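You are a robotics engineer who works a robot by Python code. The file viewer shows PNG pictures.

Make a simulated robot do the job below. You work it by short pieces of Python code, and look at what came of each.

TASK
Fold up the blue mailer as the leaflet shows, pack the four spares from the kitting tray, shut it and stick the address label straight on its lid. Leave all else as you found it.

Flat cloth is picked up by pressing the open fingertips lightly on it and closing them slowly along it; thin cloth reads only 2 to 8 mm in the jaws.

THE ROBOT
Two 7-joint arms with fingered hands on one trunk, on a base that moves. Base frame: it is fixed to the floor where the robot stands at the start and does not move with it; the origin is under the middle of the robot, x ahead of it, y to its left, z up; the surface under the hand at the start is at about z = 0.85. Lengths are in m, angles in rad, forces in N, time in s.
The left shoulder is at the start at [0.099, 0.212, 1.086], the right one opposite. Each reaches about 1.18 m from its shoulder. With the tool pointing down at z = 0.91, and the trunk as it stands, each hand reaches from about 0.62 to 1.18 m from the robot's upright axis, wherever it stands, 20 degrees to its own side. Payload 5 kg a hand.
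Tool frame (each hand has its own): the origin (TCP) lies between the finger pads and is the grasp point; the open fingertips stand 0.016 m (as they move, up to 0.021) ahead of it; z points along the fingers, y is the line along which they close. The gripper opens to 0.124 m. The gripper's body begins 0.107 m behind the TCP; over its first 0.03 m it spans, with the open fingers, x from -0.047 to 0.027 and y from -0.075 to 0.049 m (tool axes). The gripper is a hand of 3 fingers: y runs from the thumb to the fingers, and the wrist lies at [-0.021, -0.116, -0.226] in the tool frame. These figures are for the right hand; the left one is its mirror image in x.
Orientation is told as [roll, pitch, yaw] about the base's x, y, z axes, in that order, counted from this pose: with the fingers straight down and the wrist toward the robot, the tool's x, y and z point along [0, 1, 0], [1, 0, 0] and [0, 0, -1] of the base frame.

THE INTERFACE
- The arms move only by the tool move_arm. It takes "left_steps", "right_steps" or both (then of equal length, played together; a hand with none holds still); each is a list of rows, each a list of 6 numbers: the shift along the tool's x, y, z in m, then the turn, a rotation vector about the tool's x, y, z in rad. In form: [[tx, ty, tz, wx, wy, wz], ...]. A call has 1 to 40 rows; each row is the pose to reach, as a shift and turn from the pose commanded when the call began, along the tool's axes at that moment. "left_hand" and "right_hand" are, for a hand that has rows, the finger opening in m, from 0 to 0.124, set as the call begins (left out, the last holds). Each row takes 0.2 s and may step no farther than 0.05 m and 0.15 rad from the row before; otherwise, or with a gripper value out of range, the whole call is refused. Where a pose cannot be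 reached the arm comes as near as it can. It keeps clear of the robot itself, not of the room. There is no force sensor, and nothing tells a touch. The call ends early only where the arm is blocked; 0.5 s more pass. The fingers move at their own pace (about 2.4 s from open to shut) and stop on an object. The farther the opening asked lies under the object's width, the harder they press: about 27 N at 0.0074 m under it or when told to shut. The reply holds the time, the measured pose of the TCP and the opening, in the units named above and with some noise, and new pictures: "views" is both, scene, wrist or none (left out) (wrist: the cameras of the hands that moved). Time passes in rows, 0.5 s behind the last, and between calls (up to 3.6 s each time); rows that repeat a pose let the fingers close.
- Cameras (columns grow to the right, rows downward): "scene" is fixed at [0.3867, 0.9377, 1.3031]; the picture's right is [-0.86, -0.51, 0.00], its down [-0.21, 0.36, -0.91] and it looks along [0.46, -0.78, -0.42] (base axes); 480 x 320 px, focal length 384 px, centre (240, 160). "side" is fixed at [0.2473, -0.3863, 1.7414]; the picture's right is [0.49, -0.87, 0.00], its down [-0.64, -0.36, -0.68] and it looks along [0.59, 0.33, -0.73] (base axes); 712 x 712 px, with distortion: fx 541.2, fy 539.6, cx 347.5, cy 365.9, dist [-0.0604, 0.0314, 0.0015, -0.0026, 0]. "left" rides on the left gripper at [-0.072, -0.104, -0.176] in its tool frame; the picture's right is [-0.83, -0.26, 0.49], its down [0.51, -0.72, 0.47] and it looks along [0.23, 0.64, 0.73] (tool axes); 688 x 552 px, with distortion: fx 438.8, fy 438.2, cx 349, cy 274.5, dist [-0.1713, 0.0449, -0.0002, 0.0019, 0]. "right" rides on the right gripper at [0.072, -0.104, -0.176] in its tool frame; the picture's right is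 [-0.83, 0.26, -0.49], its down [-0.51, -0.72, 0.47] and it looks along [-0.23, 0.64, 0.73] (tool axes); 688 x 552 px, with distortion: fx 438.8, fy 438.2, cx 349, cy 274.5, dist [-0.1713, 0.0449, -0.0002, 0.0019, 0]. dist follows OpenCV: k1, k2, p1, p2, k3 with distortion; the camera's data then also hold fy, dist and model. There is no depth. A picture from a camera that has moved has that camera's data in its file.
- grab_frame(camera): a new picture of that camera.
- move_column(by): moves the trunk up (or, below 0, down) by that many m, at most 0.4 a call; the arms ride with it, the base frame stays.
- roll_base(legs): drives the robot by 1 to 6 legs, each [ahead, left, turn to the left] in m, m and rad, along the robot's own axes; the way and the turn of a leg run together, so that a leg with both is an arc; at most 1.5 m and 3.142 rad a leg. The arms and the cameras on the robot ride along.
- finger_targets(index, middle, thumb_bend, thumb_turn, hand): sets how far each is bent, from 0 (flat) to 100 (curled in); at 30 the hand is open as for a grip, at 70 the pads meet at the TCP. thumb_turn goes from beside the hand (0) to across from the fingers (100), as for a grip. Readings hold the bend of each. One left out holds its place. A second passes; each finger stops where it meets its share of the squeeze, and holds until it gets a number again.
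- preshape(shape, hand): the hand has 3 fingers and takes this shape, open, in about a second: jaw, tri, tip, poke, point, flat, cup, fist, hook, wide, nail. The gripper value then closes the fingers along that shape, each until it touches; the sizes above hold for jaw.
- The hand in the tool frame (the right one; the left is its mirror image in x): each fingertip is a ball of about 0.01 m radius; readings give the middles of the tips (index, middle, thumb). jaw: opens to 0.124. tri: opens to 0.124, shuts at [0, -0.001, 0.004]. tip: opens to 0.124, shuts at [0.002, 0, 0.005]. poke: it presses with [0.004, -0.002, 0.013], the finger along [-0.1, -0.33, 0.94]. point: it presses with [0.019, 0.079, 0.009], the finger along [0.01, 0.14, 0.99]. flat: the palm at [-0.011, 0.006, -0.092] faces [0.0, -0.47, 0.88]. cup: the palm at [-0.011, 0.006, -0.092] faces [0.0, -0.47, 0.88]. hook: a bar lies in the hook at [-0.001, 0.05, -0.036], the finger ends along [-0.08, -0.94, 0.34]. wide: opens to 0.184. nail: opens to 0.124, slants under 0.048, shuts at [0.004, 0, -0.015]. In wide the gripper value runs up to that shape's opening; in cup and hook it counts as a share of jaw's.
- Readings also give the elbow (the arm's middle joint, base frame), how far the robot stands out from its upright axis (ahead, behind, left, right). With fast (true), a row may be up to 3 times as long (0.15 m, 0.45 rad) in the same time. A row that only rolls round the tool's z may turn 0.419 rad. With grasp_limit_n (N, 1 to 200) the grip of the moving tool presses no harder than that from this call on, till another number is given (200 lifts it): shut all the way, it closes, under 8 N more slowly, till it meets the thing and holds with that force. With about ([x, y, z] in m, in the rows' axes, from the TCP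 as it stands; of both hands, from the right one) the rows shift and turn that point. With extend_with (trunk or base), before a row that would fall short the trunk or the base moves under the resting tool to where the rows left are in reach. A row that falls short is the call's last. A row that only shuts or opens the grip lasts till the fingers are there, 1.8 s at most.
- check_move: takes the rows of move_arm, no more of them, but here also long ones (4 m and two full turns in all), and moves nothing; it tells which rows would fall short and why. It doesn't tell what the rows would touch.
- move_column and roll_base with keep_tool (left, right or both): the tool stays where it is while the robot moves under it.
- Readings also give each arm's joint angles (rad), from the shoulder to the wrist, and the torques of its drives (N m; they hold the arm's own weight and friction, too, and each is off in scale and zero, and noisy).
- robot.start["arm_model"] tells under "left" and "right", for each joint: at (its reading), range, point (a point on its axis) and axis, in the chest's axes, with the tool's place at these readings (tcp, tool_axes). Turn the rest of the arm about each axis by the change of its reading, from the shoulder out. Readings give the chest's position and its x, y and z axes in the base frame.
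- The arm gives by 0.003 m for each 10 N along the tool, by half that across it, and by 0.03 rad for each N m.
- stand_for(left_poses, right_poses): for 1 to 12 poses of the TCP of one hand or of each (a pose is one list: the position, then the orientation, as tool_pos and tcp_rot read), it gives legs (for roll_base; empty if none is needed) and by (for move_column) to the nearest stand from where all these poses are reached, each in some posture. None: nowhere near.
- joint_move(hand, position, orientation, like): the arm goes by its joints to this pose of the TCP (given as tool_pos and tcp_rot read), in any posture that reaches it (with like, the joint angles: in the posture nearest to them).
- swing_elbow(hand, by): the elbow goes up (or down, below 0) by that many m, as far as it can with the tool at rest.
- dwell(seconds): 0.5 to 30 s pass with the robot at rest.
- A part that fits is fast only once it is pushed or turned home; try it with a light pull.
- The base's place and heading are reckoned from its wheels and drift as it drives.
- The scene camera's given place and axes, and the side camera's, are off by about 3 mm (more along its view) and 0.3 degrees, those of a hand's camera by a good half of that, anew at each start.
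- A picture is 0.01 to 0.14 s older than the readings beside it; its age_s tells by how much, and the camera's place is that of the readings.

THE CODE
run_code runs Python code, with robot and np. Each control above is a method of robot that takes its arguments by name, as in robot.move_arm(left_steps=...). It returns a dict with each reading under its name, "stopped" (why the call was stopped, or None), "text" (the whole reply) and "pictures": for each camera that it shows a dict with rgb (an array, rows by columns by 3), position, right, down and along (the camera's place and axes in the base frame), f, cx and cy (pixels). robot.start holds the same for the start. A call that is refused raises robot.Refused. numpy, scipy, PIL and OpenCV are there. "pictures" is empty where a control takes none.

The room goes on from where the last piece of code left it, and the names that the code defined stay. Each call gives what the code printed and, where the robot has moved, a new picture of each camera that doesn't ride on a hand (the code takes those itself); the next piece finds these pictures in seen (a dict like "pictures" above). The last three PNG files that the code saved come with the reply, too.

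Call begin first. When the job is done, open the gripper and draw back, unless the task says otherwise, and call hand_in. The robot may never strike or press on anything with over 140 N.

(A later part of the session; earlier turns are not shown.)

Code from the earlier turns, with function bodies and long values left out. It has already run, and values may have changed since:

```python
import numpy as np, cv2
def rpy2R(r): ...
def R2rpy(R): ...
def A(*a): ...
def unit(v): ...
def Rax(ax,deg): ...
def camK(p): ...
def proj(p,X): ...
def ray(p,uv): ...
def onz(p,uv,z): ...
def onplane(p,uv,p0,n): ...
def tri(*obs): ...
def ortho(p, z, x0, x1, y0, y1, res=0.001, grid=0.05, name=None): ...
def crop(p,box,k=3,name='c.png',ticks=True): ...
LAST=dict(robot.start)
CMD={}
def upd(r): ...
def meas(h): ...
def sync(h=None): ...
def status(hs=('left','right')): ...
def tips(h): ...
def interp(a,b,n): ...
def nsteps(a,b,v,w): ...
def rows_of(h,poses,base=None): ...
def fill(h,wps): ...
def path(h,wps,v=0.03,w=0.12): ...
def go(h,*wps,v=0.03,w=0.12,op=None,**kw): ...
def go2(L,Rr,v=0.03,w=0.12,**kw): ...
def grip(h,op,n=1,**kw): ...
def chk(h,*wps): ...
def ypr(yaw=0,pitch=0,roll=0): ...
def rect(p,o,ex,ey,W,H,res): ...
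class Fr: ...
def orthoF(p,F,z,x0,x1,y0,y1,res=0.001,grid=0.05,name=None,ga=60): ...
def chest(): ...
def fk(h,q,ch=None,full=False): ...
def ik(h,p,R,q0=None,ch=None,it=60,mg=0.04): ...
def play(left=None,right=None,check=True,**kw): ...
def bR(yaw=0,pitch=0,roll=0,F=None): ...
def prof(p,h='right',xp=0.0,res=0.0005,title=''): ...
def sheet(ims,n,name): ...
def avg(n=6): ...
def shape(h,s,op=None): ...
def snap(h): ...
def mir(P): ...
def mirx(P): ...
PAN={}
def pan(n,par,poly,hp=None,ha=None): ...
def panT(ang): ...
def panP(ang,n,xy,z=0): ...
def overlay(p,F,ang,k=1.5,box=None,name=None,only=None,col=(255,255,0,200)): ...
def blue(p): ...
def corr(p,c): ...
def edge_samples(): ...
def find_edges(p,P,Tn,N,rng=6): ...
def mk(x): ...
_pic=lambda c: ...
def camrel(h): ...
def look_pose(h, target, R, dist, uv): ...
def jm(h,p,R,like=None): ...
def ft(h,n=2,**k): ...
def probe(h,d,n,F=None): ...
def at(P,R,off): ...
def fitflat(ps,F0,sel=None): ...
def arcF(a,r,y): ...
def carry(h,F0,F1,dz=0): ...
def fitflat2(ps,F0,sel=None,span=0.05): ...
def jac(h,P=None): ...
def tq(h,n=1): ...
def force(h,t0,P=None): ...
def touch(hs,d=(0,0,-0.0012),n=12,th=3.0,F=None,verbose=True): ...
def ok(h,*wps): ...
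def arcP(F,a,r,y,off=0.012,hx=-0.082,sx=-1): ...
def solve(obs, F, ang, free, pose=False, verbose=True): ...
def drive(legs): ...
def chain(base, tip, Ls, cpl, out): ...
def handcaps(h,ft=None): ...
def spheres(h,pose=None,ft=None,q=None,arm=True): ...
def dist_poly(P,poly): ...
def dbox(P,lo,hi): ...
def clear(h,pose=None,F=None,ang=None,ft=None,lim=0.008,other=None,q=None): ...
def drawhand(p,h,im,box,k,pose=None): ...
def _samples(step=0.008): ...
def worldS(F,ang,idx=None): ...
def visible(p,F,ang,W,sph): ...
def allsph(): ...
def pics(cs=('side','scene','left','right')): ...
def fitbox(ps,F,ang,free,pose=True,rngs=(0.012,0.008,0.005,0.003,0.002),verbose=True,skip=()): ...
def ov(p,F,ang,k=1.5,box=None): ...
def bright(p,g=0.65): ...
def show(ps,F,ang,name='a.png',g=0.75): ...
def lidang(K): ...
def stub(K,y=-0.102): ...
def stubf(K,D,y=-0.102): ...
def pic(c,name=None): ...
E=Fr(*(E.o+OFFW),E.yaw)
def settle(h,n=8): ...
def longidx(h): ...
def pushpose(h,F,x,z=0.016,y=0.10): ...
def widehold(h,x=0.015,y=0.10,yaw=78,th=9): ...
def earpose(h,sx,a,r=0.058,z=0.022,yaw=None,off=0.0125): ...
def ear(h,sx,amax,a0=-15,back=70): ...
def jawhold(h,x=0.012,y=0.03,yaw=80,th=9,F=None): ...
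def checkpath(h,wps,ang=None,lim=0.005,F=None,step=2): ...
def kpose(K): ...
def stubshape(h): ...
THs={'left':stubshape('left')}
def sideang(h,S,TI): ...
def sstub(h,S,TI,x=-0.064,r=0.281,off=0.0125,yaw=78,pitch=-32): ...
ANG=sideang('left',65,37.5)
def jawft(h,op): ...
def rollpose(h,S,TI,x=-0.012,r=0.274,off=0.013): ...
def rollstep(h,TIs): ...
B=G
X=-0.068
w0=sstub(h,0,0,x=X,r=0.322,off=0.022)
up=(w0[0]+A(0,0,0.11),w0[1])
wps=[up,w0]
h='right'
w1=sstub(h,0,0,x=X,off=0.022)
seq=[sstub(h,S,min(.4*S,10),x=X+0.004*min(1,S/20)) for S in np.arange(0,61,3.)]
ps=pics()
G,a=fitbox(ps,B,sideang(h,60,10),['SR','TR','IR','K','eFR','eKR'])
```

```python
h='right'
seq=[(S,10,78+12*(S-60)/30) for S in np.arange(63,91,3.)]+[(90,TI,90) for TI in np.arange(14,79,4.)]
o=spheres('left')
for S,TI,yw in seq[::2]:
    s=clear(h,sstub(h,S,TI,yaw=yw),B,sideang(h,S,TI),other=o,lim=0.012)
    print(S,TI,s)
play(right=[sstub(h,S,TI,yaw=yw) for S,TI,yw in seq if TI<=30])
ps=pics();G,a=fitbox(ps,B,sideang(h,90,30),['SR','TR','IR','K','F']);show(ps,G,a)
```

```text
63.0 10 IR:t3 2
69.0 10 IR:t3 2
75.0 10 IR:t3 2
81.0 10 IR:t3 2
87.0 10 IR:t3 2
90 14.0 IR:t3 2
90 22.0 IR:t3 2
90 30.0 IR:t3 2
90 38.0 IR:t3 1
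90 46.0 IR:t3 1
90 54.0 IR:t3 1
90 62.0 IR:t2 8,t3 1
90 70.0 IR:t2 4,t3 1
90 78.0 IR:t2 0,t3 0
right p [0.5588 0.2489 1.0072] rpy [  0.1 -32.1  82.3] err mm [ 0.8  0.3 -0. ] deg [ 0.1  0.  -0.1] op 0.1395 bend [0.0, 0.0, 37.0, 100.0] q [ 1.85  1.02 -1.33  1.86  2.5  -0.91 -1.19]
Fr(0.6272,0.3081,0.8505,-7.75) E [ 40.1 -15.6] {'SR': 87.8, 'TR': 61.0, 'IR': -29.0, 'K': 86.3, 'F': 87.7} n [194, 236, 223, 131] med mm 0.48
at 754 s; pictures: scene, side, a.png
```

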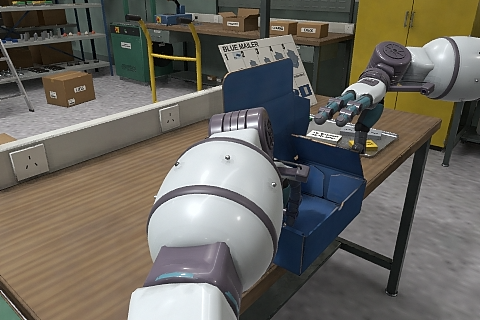

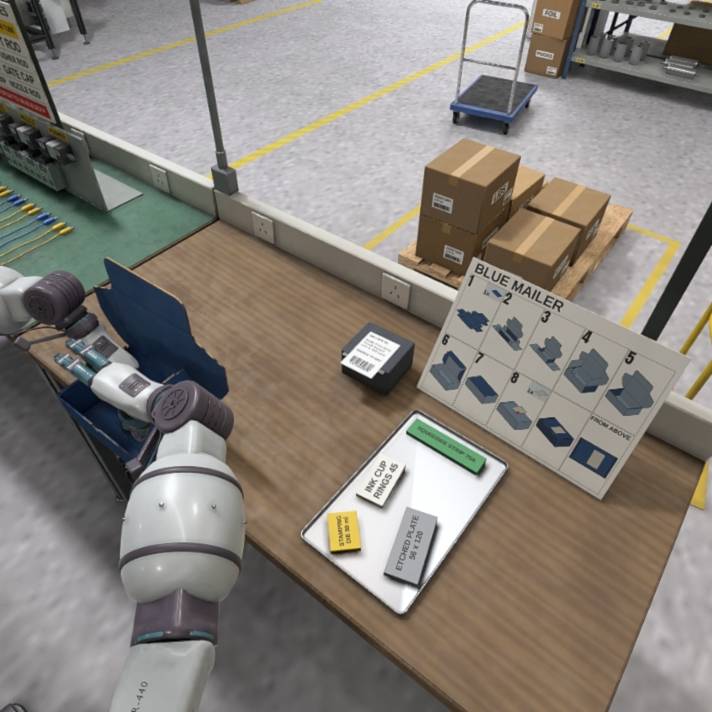

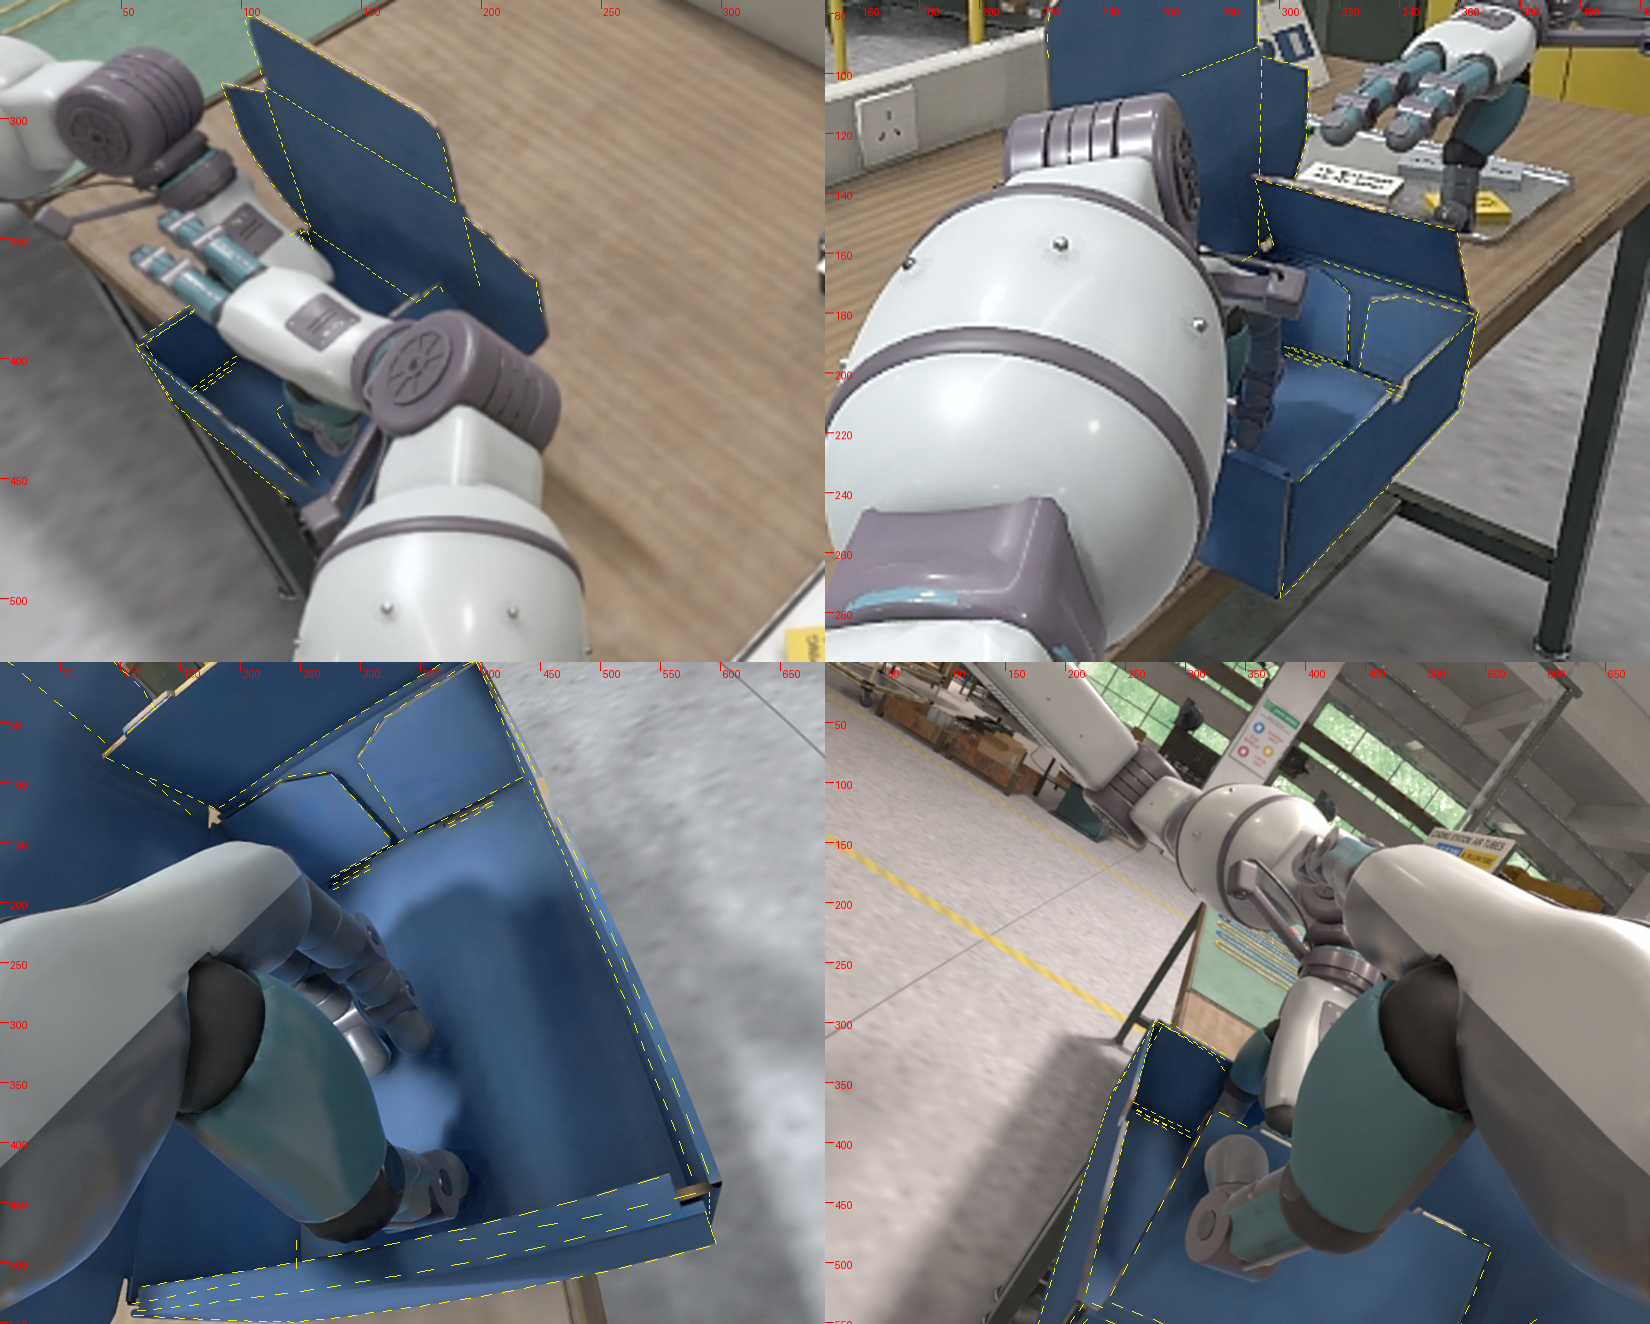

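```python
h='right';B=Fr(0.6270,0.3074,0.8505,-7.62)
play(right=[sstub(h,90,TI,yaw=90) for TI in list(np.arange(34,79,4.))+[78]],quiet=True)
ps=pics();G,a=fitbox(ps,B,sideang(h,90,78),['SR','TR','IR','K','F']);show(ps,G,a,'b.png')
# release
back=[sstub(h,90,TI,yaw=90) for TI in np.arange(74,39,-4.)]+[sstub(h,S,38,yaw=90) for S in np.arange(87,47,-3.)]
play(right=back,quiet=True)
p,R=CMD[h];go(h,p+B.R@A(0,-0.03,0.05))
ps=pics();G,a=fitbox(ps,B,sideang(h,65,37),['SR','TR','IR','K','F','eFR','eKR']);show(ps,G,a)
```

```text
Fr(0.6268,0.3081,0.8505,-7.83) E [ 39.6 -15.7] {'SR': 89.8, 'TR': 49.6, 'IR': 27.2, 'K': 86.3, 'F': 88.6} n [186, 201, 200, 124] med mm 0.55
right p [0.54   0.1244 1.0381] rpy [  0.  -32.3  82.2] err mm [-1.   1.7  0.5] deg [ 0.3 -0.  -0.2] op 0.1385 bend [0.0, 0.0, 37.0, 100.0] q [ 1.83  1.16 -1.25  1.74  2.6  -1.14 -1.3 ]
Fr(0.6270,0.3080,0.8505,-7.74) E [ 39.8 -15.7] {'SR': 64.8, 'TR': 87.4, 'IR': -56.7, 'K': 86.3, 'F': 87.1, 'eFR': 97.3, 'eKR': 94.4} n [273, 244, 217, 199] med mm 0.52
at 763 s; pictures: scene, side, b.png, a.png
```

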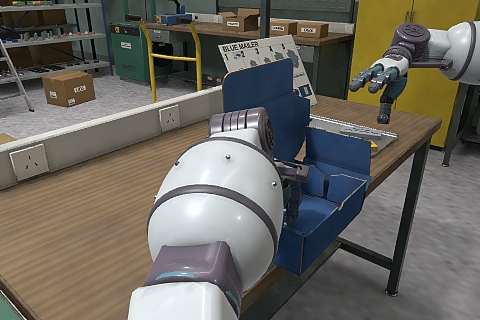

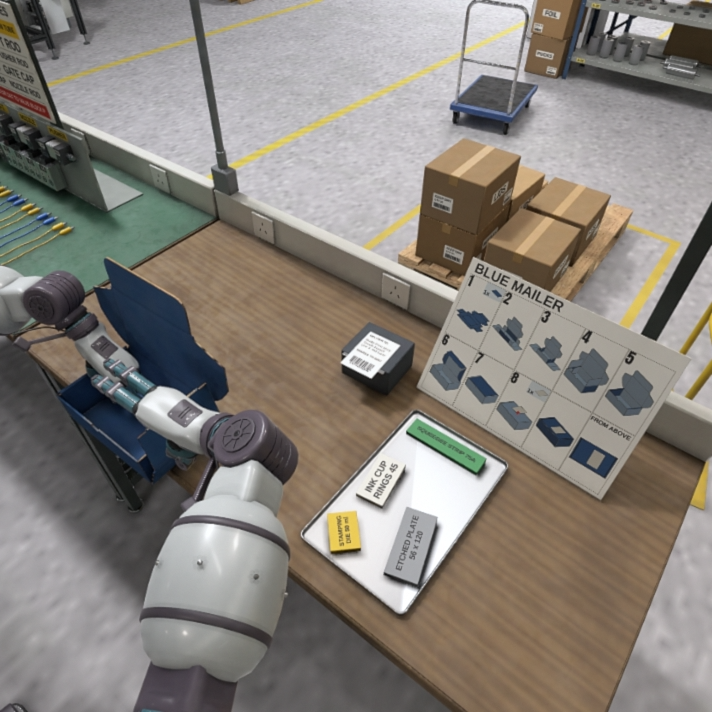

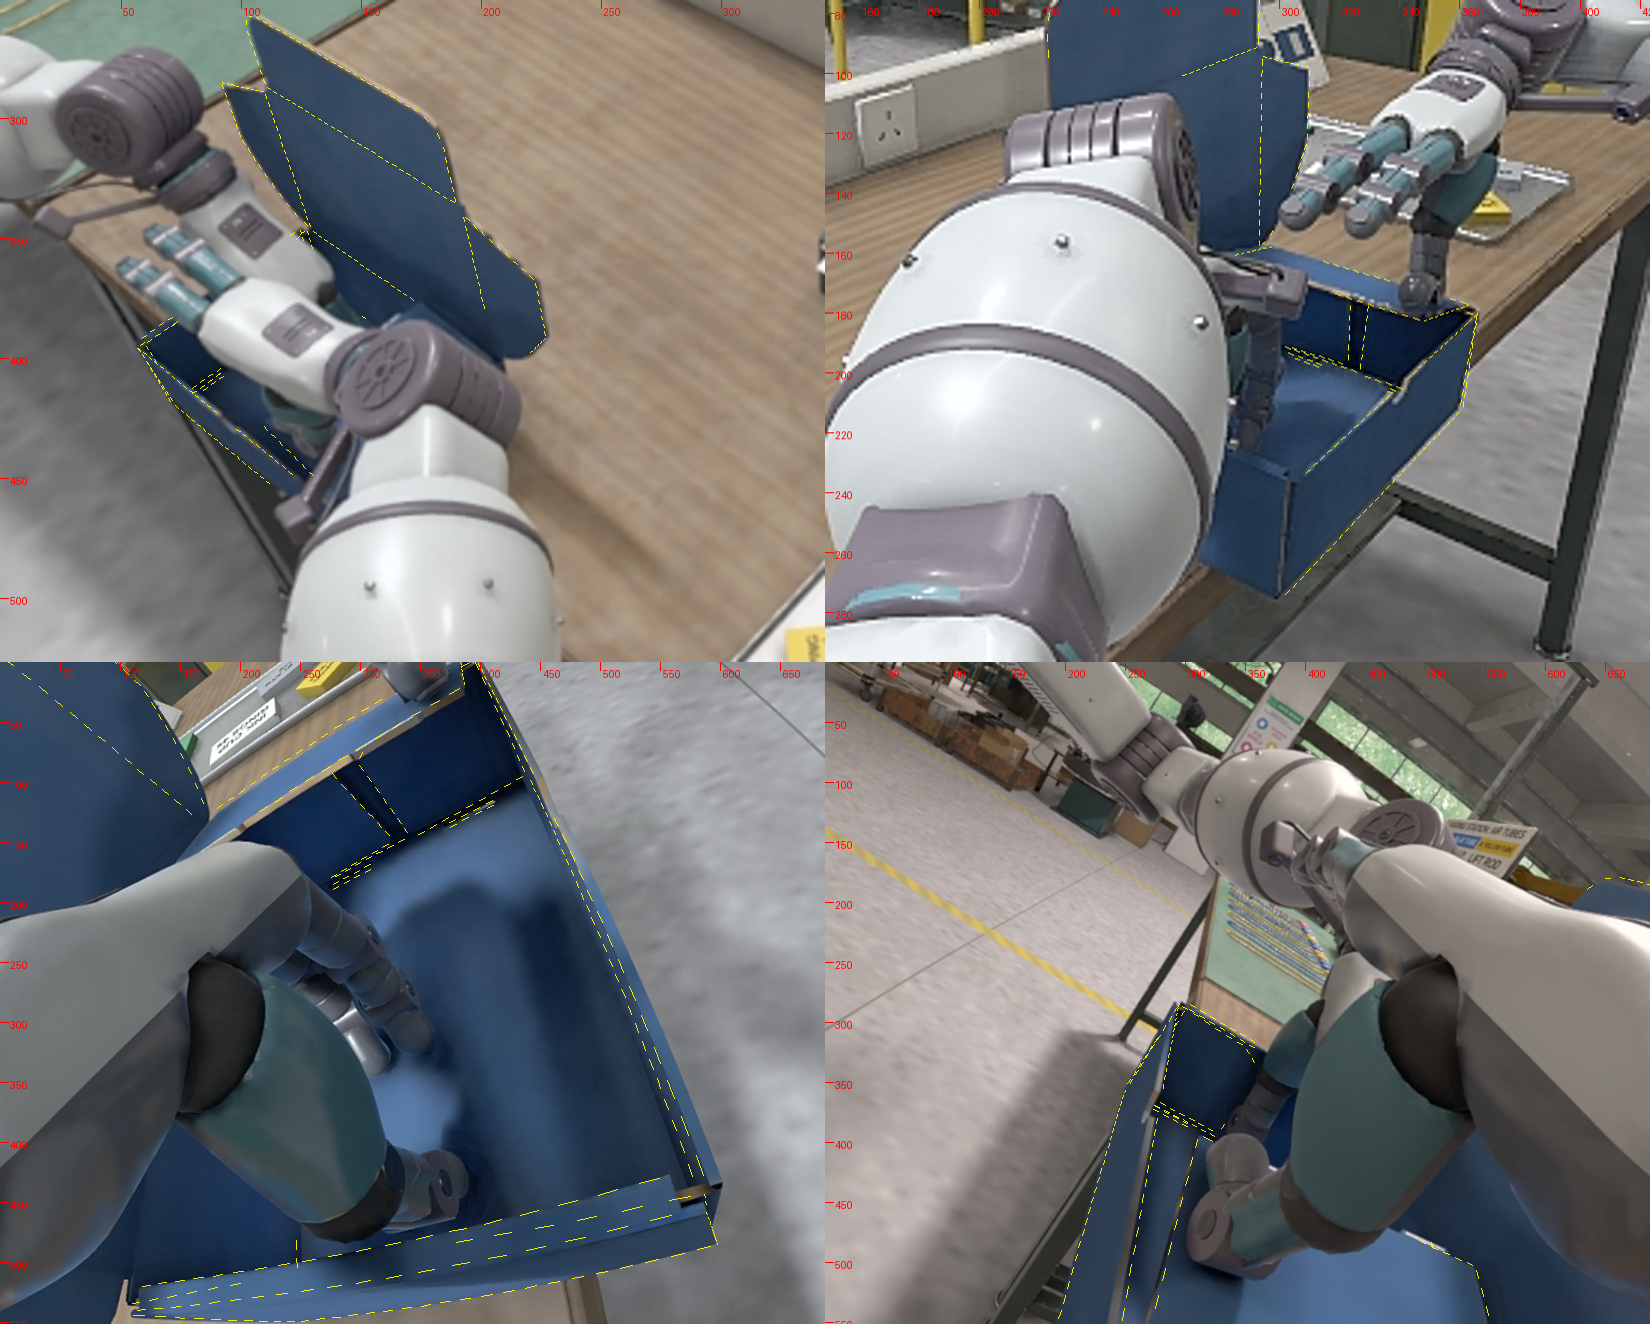

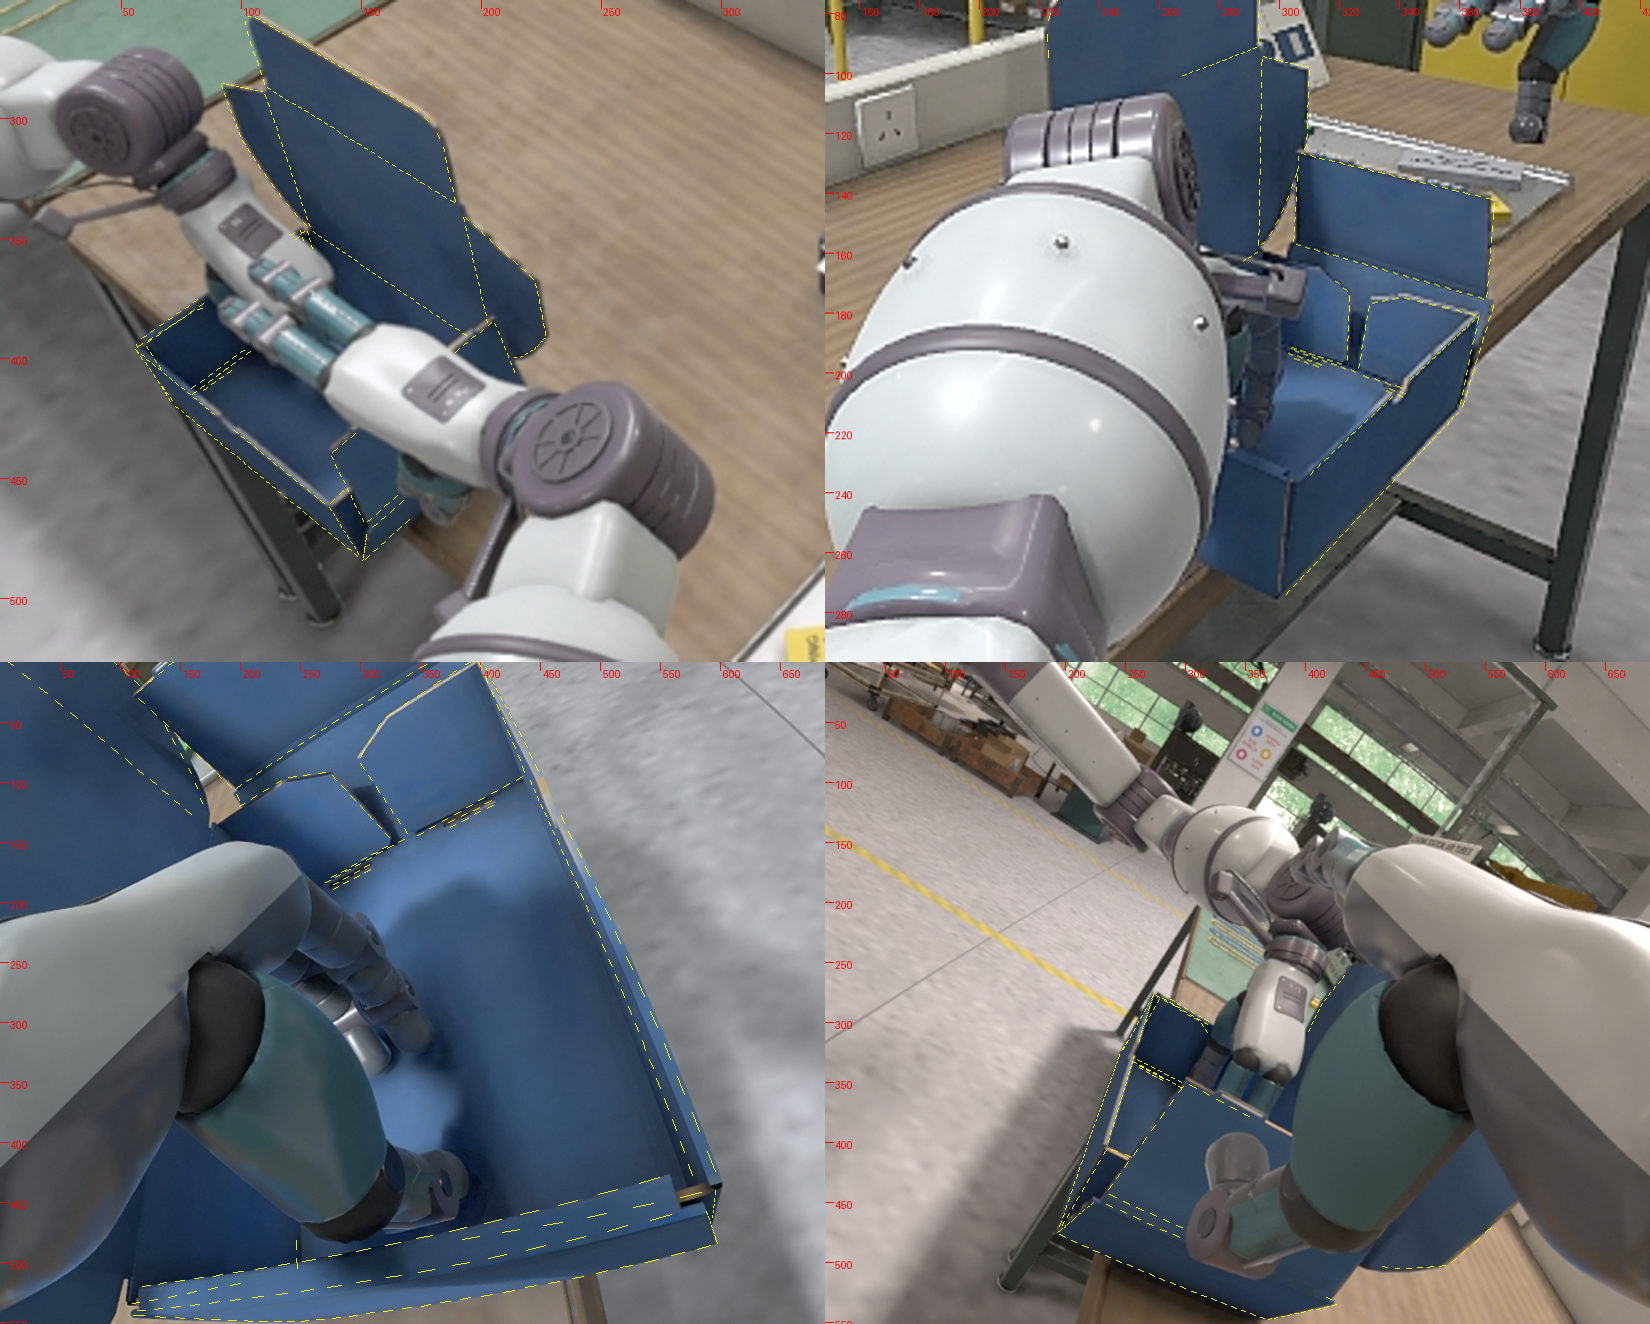

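```python
h='right'
p,R=CMD[h];go(h,p+B.R@A(0,-0.03,0.02),quiet=True)
shape(h,'jaw',0.063);settle(h);print(LAST['right_fingertips'],jawft(h,0.063))
a0=sideang(h,65,34)
w0,_=rollpose(h,52,37)
wps=[(w0[0]+B.R@A(0,-0.02,0.03),w0[1]),w0]
checkpath(h,wps,a0);print(ok(h,*wps))
o=spheres('left')
for S,TI in [(52,37),(65,37),(78,37),(90,37),(90,60),(90,90),(90,110),(90,130),(90,150),(90,160)]:
    w,op=rollpose(h,S,TI);print(S,TI,round(op,4),ok(h,w),(B.l(w[0])*1000).round(0),clear(h,w,B,sideang(h,S,TI),ft=jawft(h,op),other=o,lim=0.008))
```

```text
[[0.0085, 0.0417, 0.0044], [-0.0155, 0.0412, 0.0041], [-0.0005, -0.0423, 0.0031]] [[ 0.0085  0.041   0.005 ]
 [-0.016   0.041   0.005 ]
 [ 0.     -0.041   0.004 ]]
OK
52 37 0.063 OK [ -16. -234.  121.] IR:i2 -1,i3 -0,m2 -8,m3 -7
65 37 0.063 OK [ -16. -204.  132.] IR:i2 4,i3 1,m2 -3,m3 -3
78 37 0.063 OK [ -16. -171.  137.] IR:i3 1,m2 2,m3 1
90 37 0.063 OK [ -16. -141.  134.] IR:i3 1,m2 6,m3 1
90 60 0.063 OK [ -16. -121.  120.] IR:i3 1,m3 1
90 90 0.063 OK [ -16. -105.   91.] SR:t3 2 | TR:t3 6 | IR:i3 1,m3 1
90 110 0.06 OK [ -16. -103.   76.] SR:t3 0 | IR:i3 1,m3 1
90 130 0.0529 OK [ -16. -105.   62.] SR:t3 0 | IR:i3 1,m3 1
90 150 0.0406 OK [ -16. -111.   46.] SR:t3 0 | IR:i3 1,m3 1
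90 160 0.0324 OK [ -16. -115.   39.] SR:t3 0 | IR:i3 1,m3 1
at 768 s; pictures: scene, side
```

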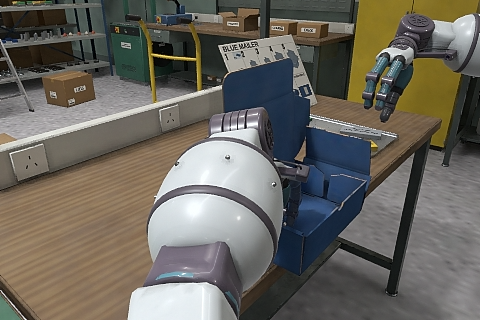

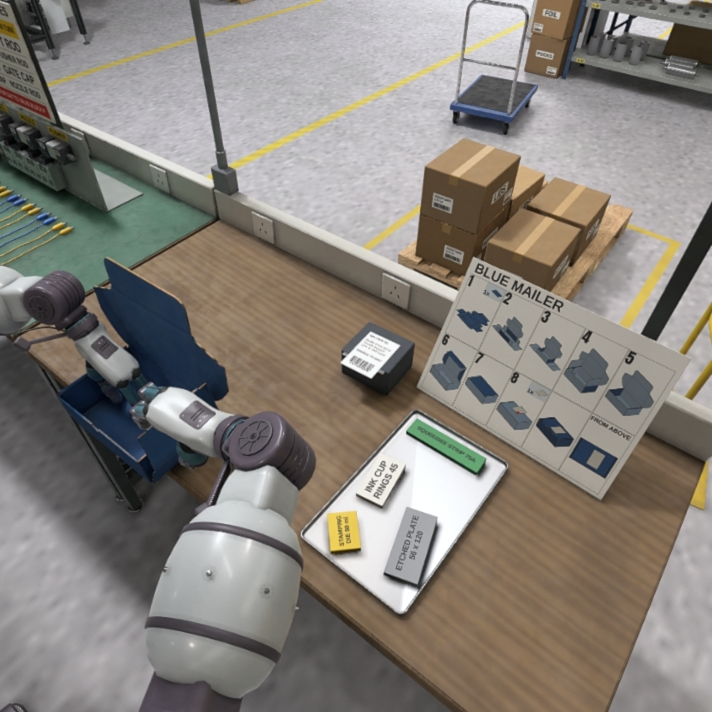

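```python
h='right'
go(h,*wps,v=0.02,quiet=True)
seq=[rollpose(h,S,37)[0] for S in list(np.arange(55,90,3.))+[90]]+[rollpose(h,90,TI)[0] for TI in list(np.arange(41,90,4.))+[90]]
play(right=seq)
print((B.l(tips(h))*1000).round(1).tolist())
ps=pics();G,a=fitbox(ps,B,sideang(h,90,90),['SR','TR','IR','K','F']);show(ps,G,a)
```

```text
right p [0.5984 0.2066 0.9419] rpy [ -0.2 -20.2  82.4] err mm [1.  1.3 0.1] deg [ 0.1 -0.2  0. ] op 0.0627 bend [50.0, 50.0, 50.0, 100.0] q [ 1.88  0.96 -1.39  1.72  2.31 -1.02 -1.15]
[[-23.5, -63.0, 101.6], [1.5, -63.7, 100.8], [-14.4, -142.3, 73.9]]
Fr(0.6274,0.3078,0.8505,-7.86) E [ 40.3 -15.8] {'SR': 89.6, 'TR': 61.5, 'IR': 26.6, 'K': 86.5, 'F': 88.8} n [232, 202, 202, 193] med mm 0.5
at 776 s; pictures: scene, side, a.png
```

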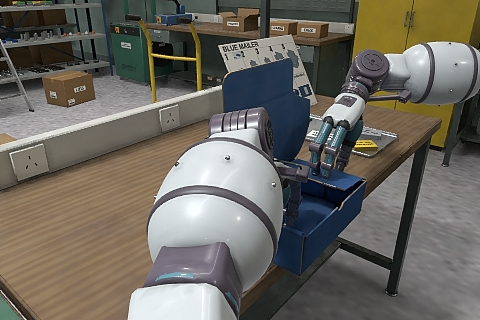

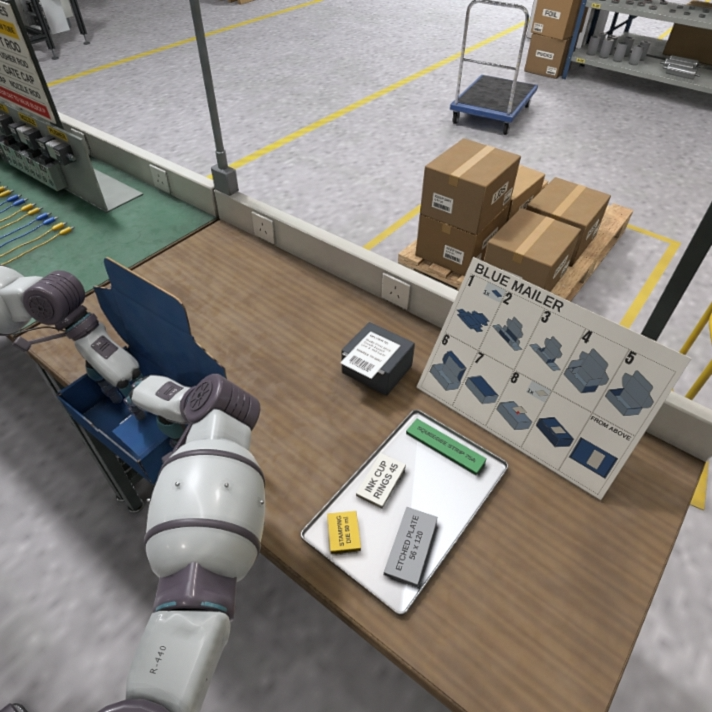

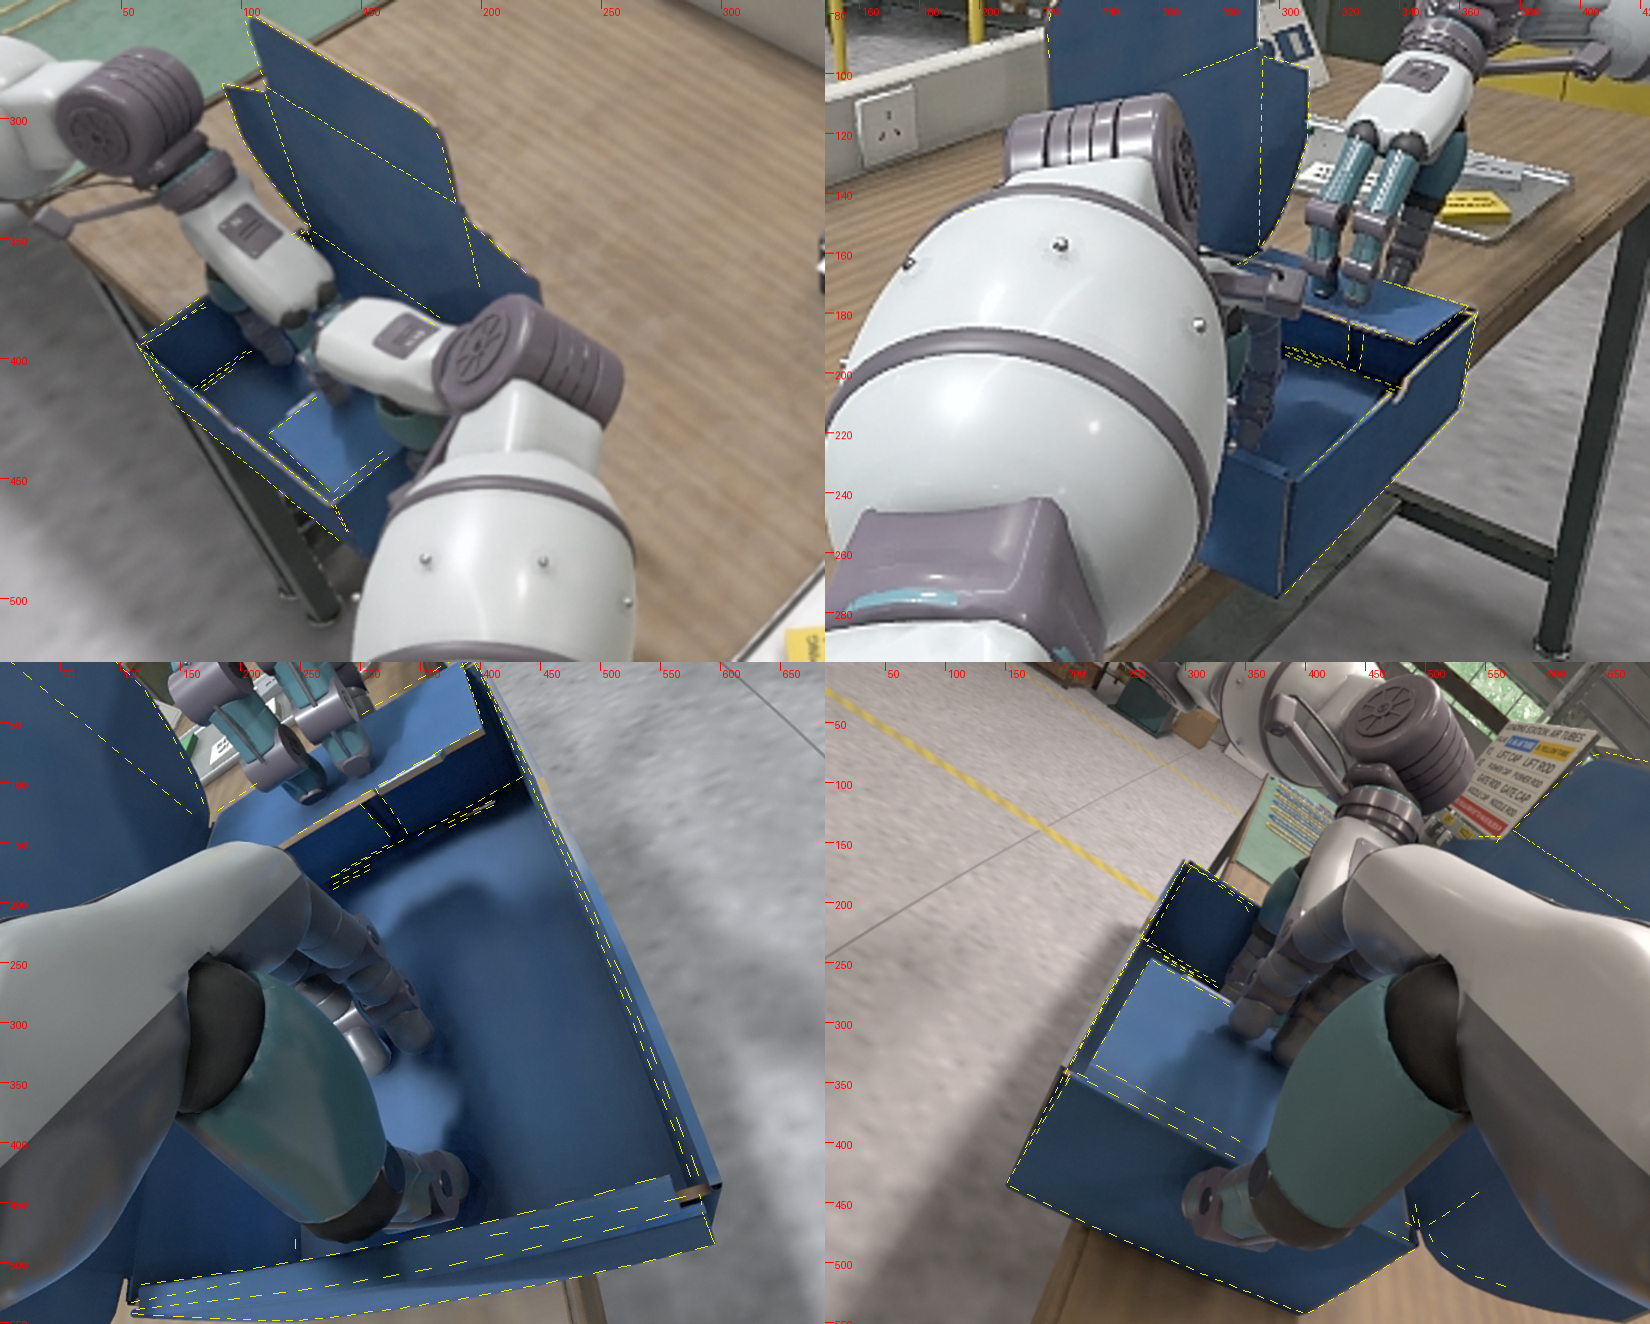

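```python
h='right';B=Fr(0.6272,0.3077,0.8505,-7.78)
rollstep(h,[100,110,120,130,140,150,158])
ps=pics();G,a=fitbox(ps,B,sideang(h,90,158),['SR','TR','IR','K','F']);show(ps,G,a)
```

```text
100 0.0616 0.0619 [[-24.7, -63.1, 91.8], [1.1, -62.5, 91.6], [-14.8, -143.0, 70.7]]
110 0.06 0.06 [[-24.4, -62.7, 78.8], [1.4, -62.7, 79.1], [-15.1, -142.3, 64.6]]
120 0.0571 0.0518 [[-24.9, -69.0, 70.5], [0.8, -67.4, 70.4], [-15.0, -139.1, 64.0]]
130 0.0529 0.0533 [[-24.9, -70.5, 60.3], [0.2, -67.2, 59.1], [-15.0, -140.9, 59.2]]
140 0.0475 0.0453 [[-24.3, -76.1, 49.1], [0.2, -73.0, 48.6], [-16.0, -139.6, 49.2]]
150 0.0406 0.038 [[-25.3, -84.6, 42.5], [-0.3, -85.0, 43.3], [-17.2, -139.1, 44.1]]
158 0.0341 0.0318 [[-24.7, -93.5, 38.9], [0.3, -91.8, 38.3], [-15.1, -139.9, 39.4]]
Fr(0.6267,0.3084,0.8505,-7.89) E [ 39.5 -15.4] {'SR': 89.1, 'TR': 89.7, 'IR': 57.7, 'K': 86.4, 'F': 87.9} n [178, 165, 170, 174] med mm 0.55
at 782 s; pictures: scene, side, a.png
```

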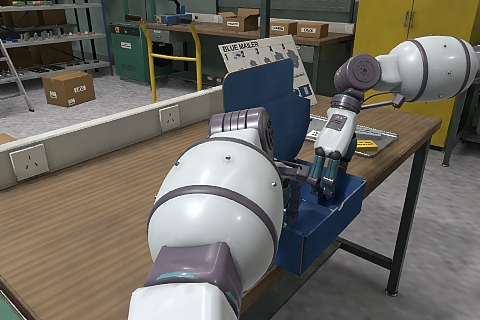

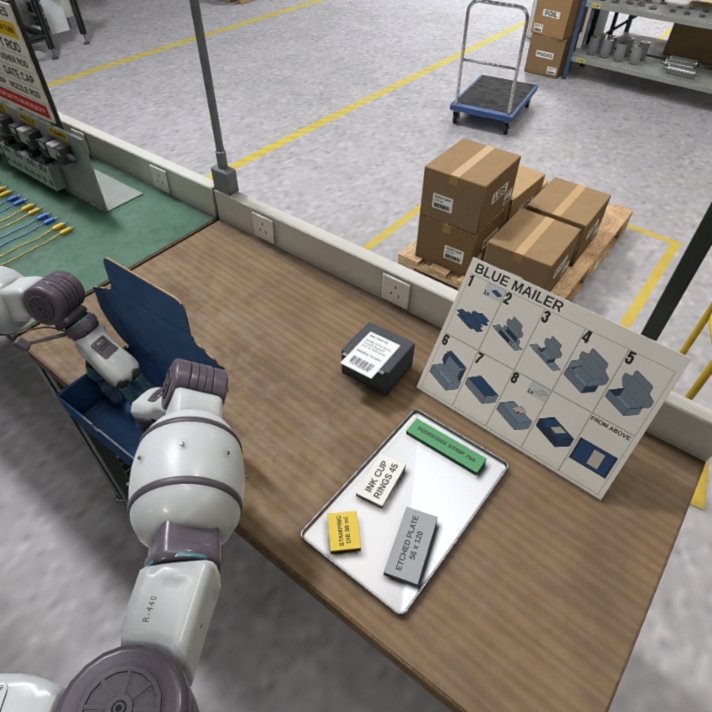

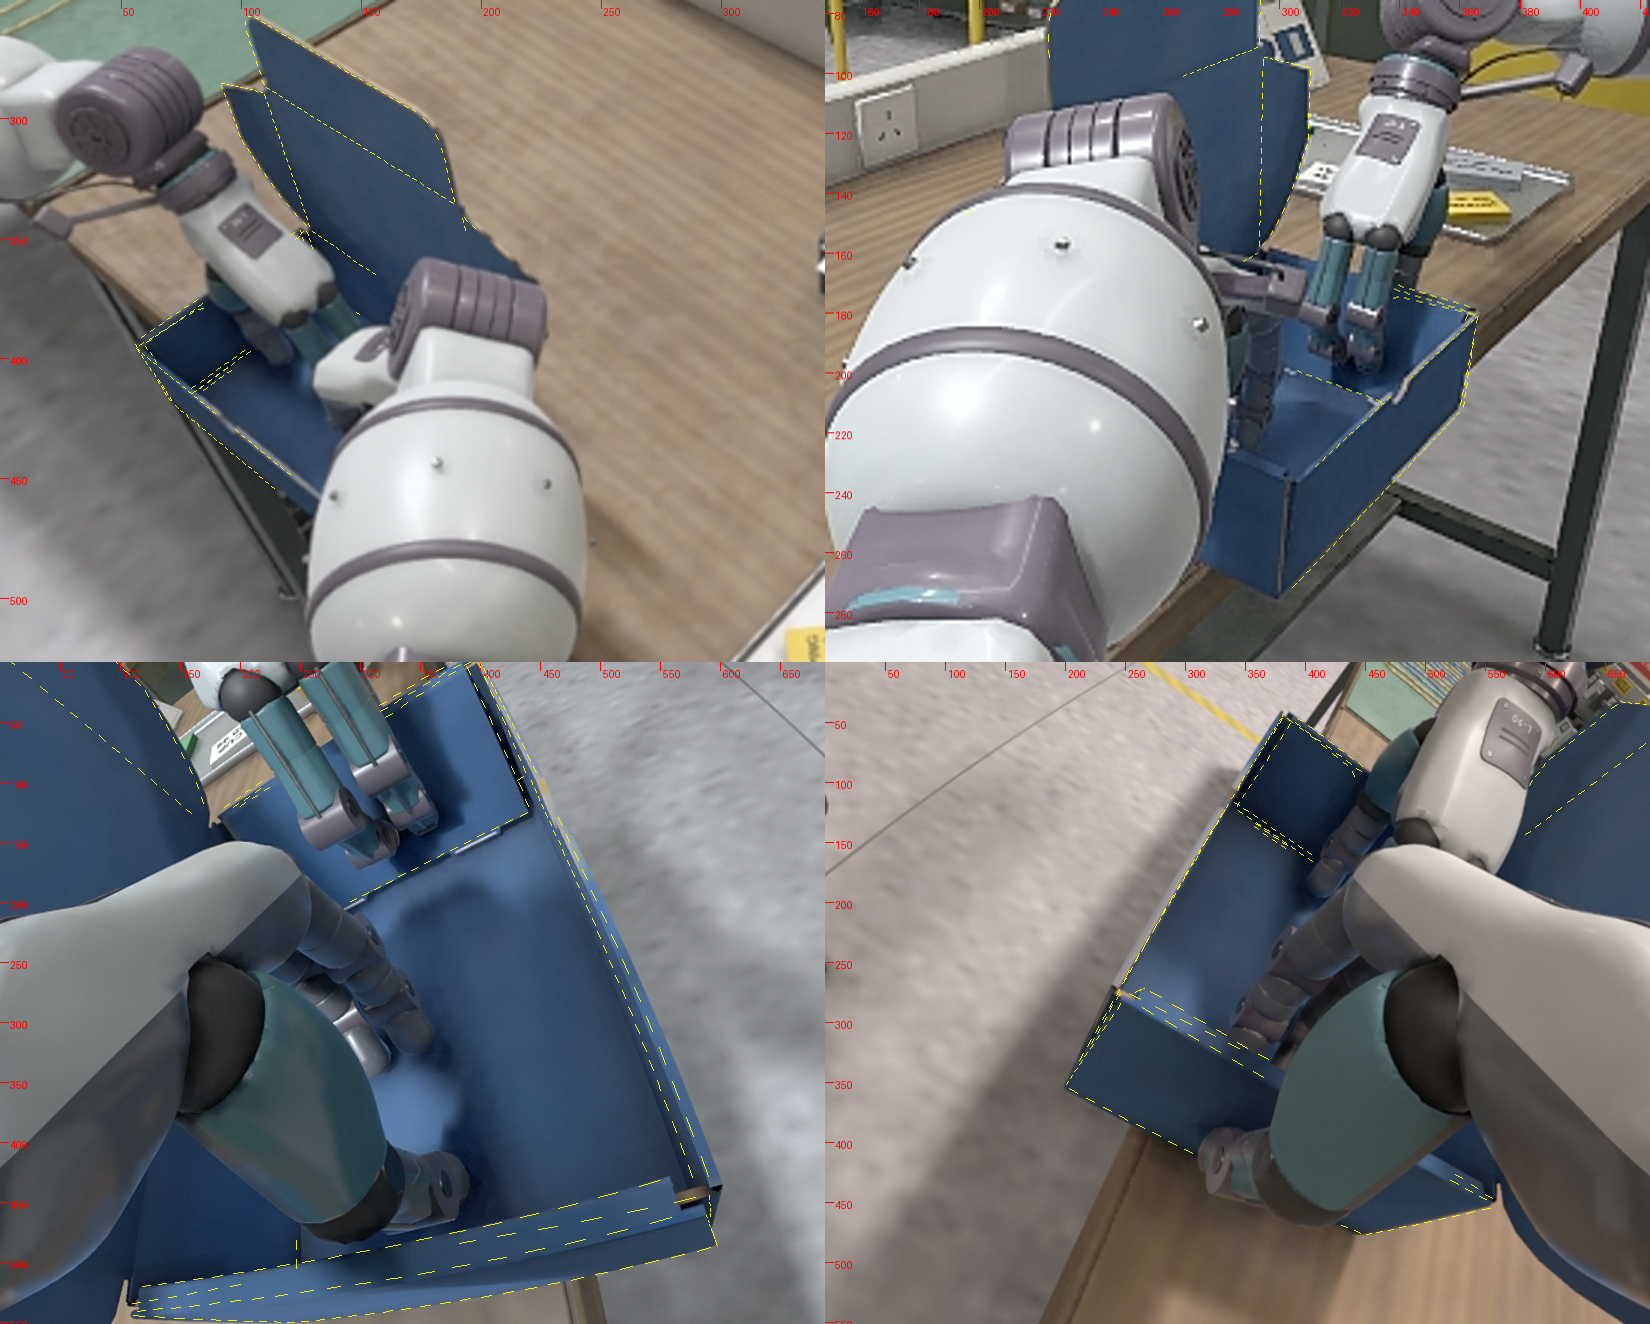

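```python
h='right';R_=bR(90,0,F=B)
go(h,(B.w(-0.016,-0.1175,0.034),R_),(B.w(-0.016,-0.1185,0.0215),R_),v=0.004,op=0.031,quiet=True)
print(LAST[h+'_opening'],(B.l(tips(h))*1000).round(1).tolist())
p1=pic('left')
play(right=interp(CMD[h],(B.w(-0.016,-0.1235,0.0225),R_),4),ro=0.0,quiet=True)
upd(robot.dwell(seconds=1.5))
print(LAST[h+'_opening'],(B.l(tips(h))*1000).round(1).tolist())
p2=pic('left')
sheet([crop(bright(p1),(170,0,470,260),2.7,None),crop(bright(p2),(170,0,470,260),2.7,None)],2,'a.png')
```

```text
0.0323 [[-24.9, -92.2, 19.8], [0.2, -91.8, 19.3], [-15.7, -138.8, 20.5]]
0.0142 [[-25.0, -114.0, 20.1], [-0.5, -112.7, 19.3], [-16.3, -137.8, 21.2]]
at 787 s; pictures: scene, side, a.png
```

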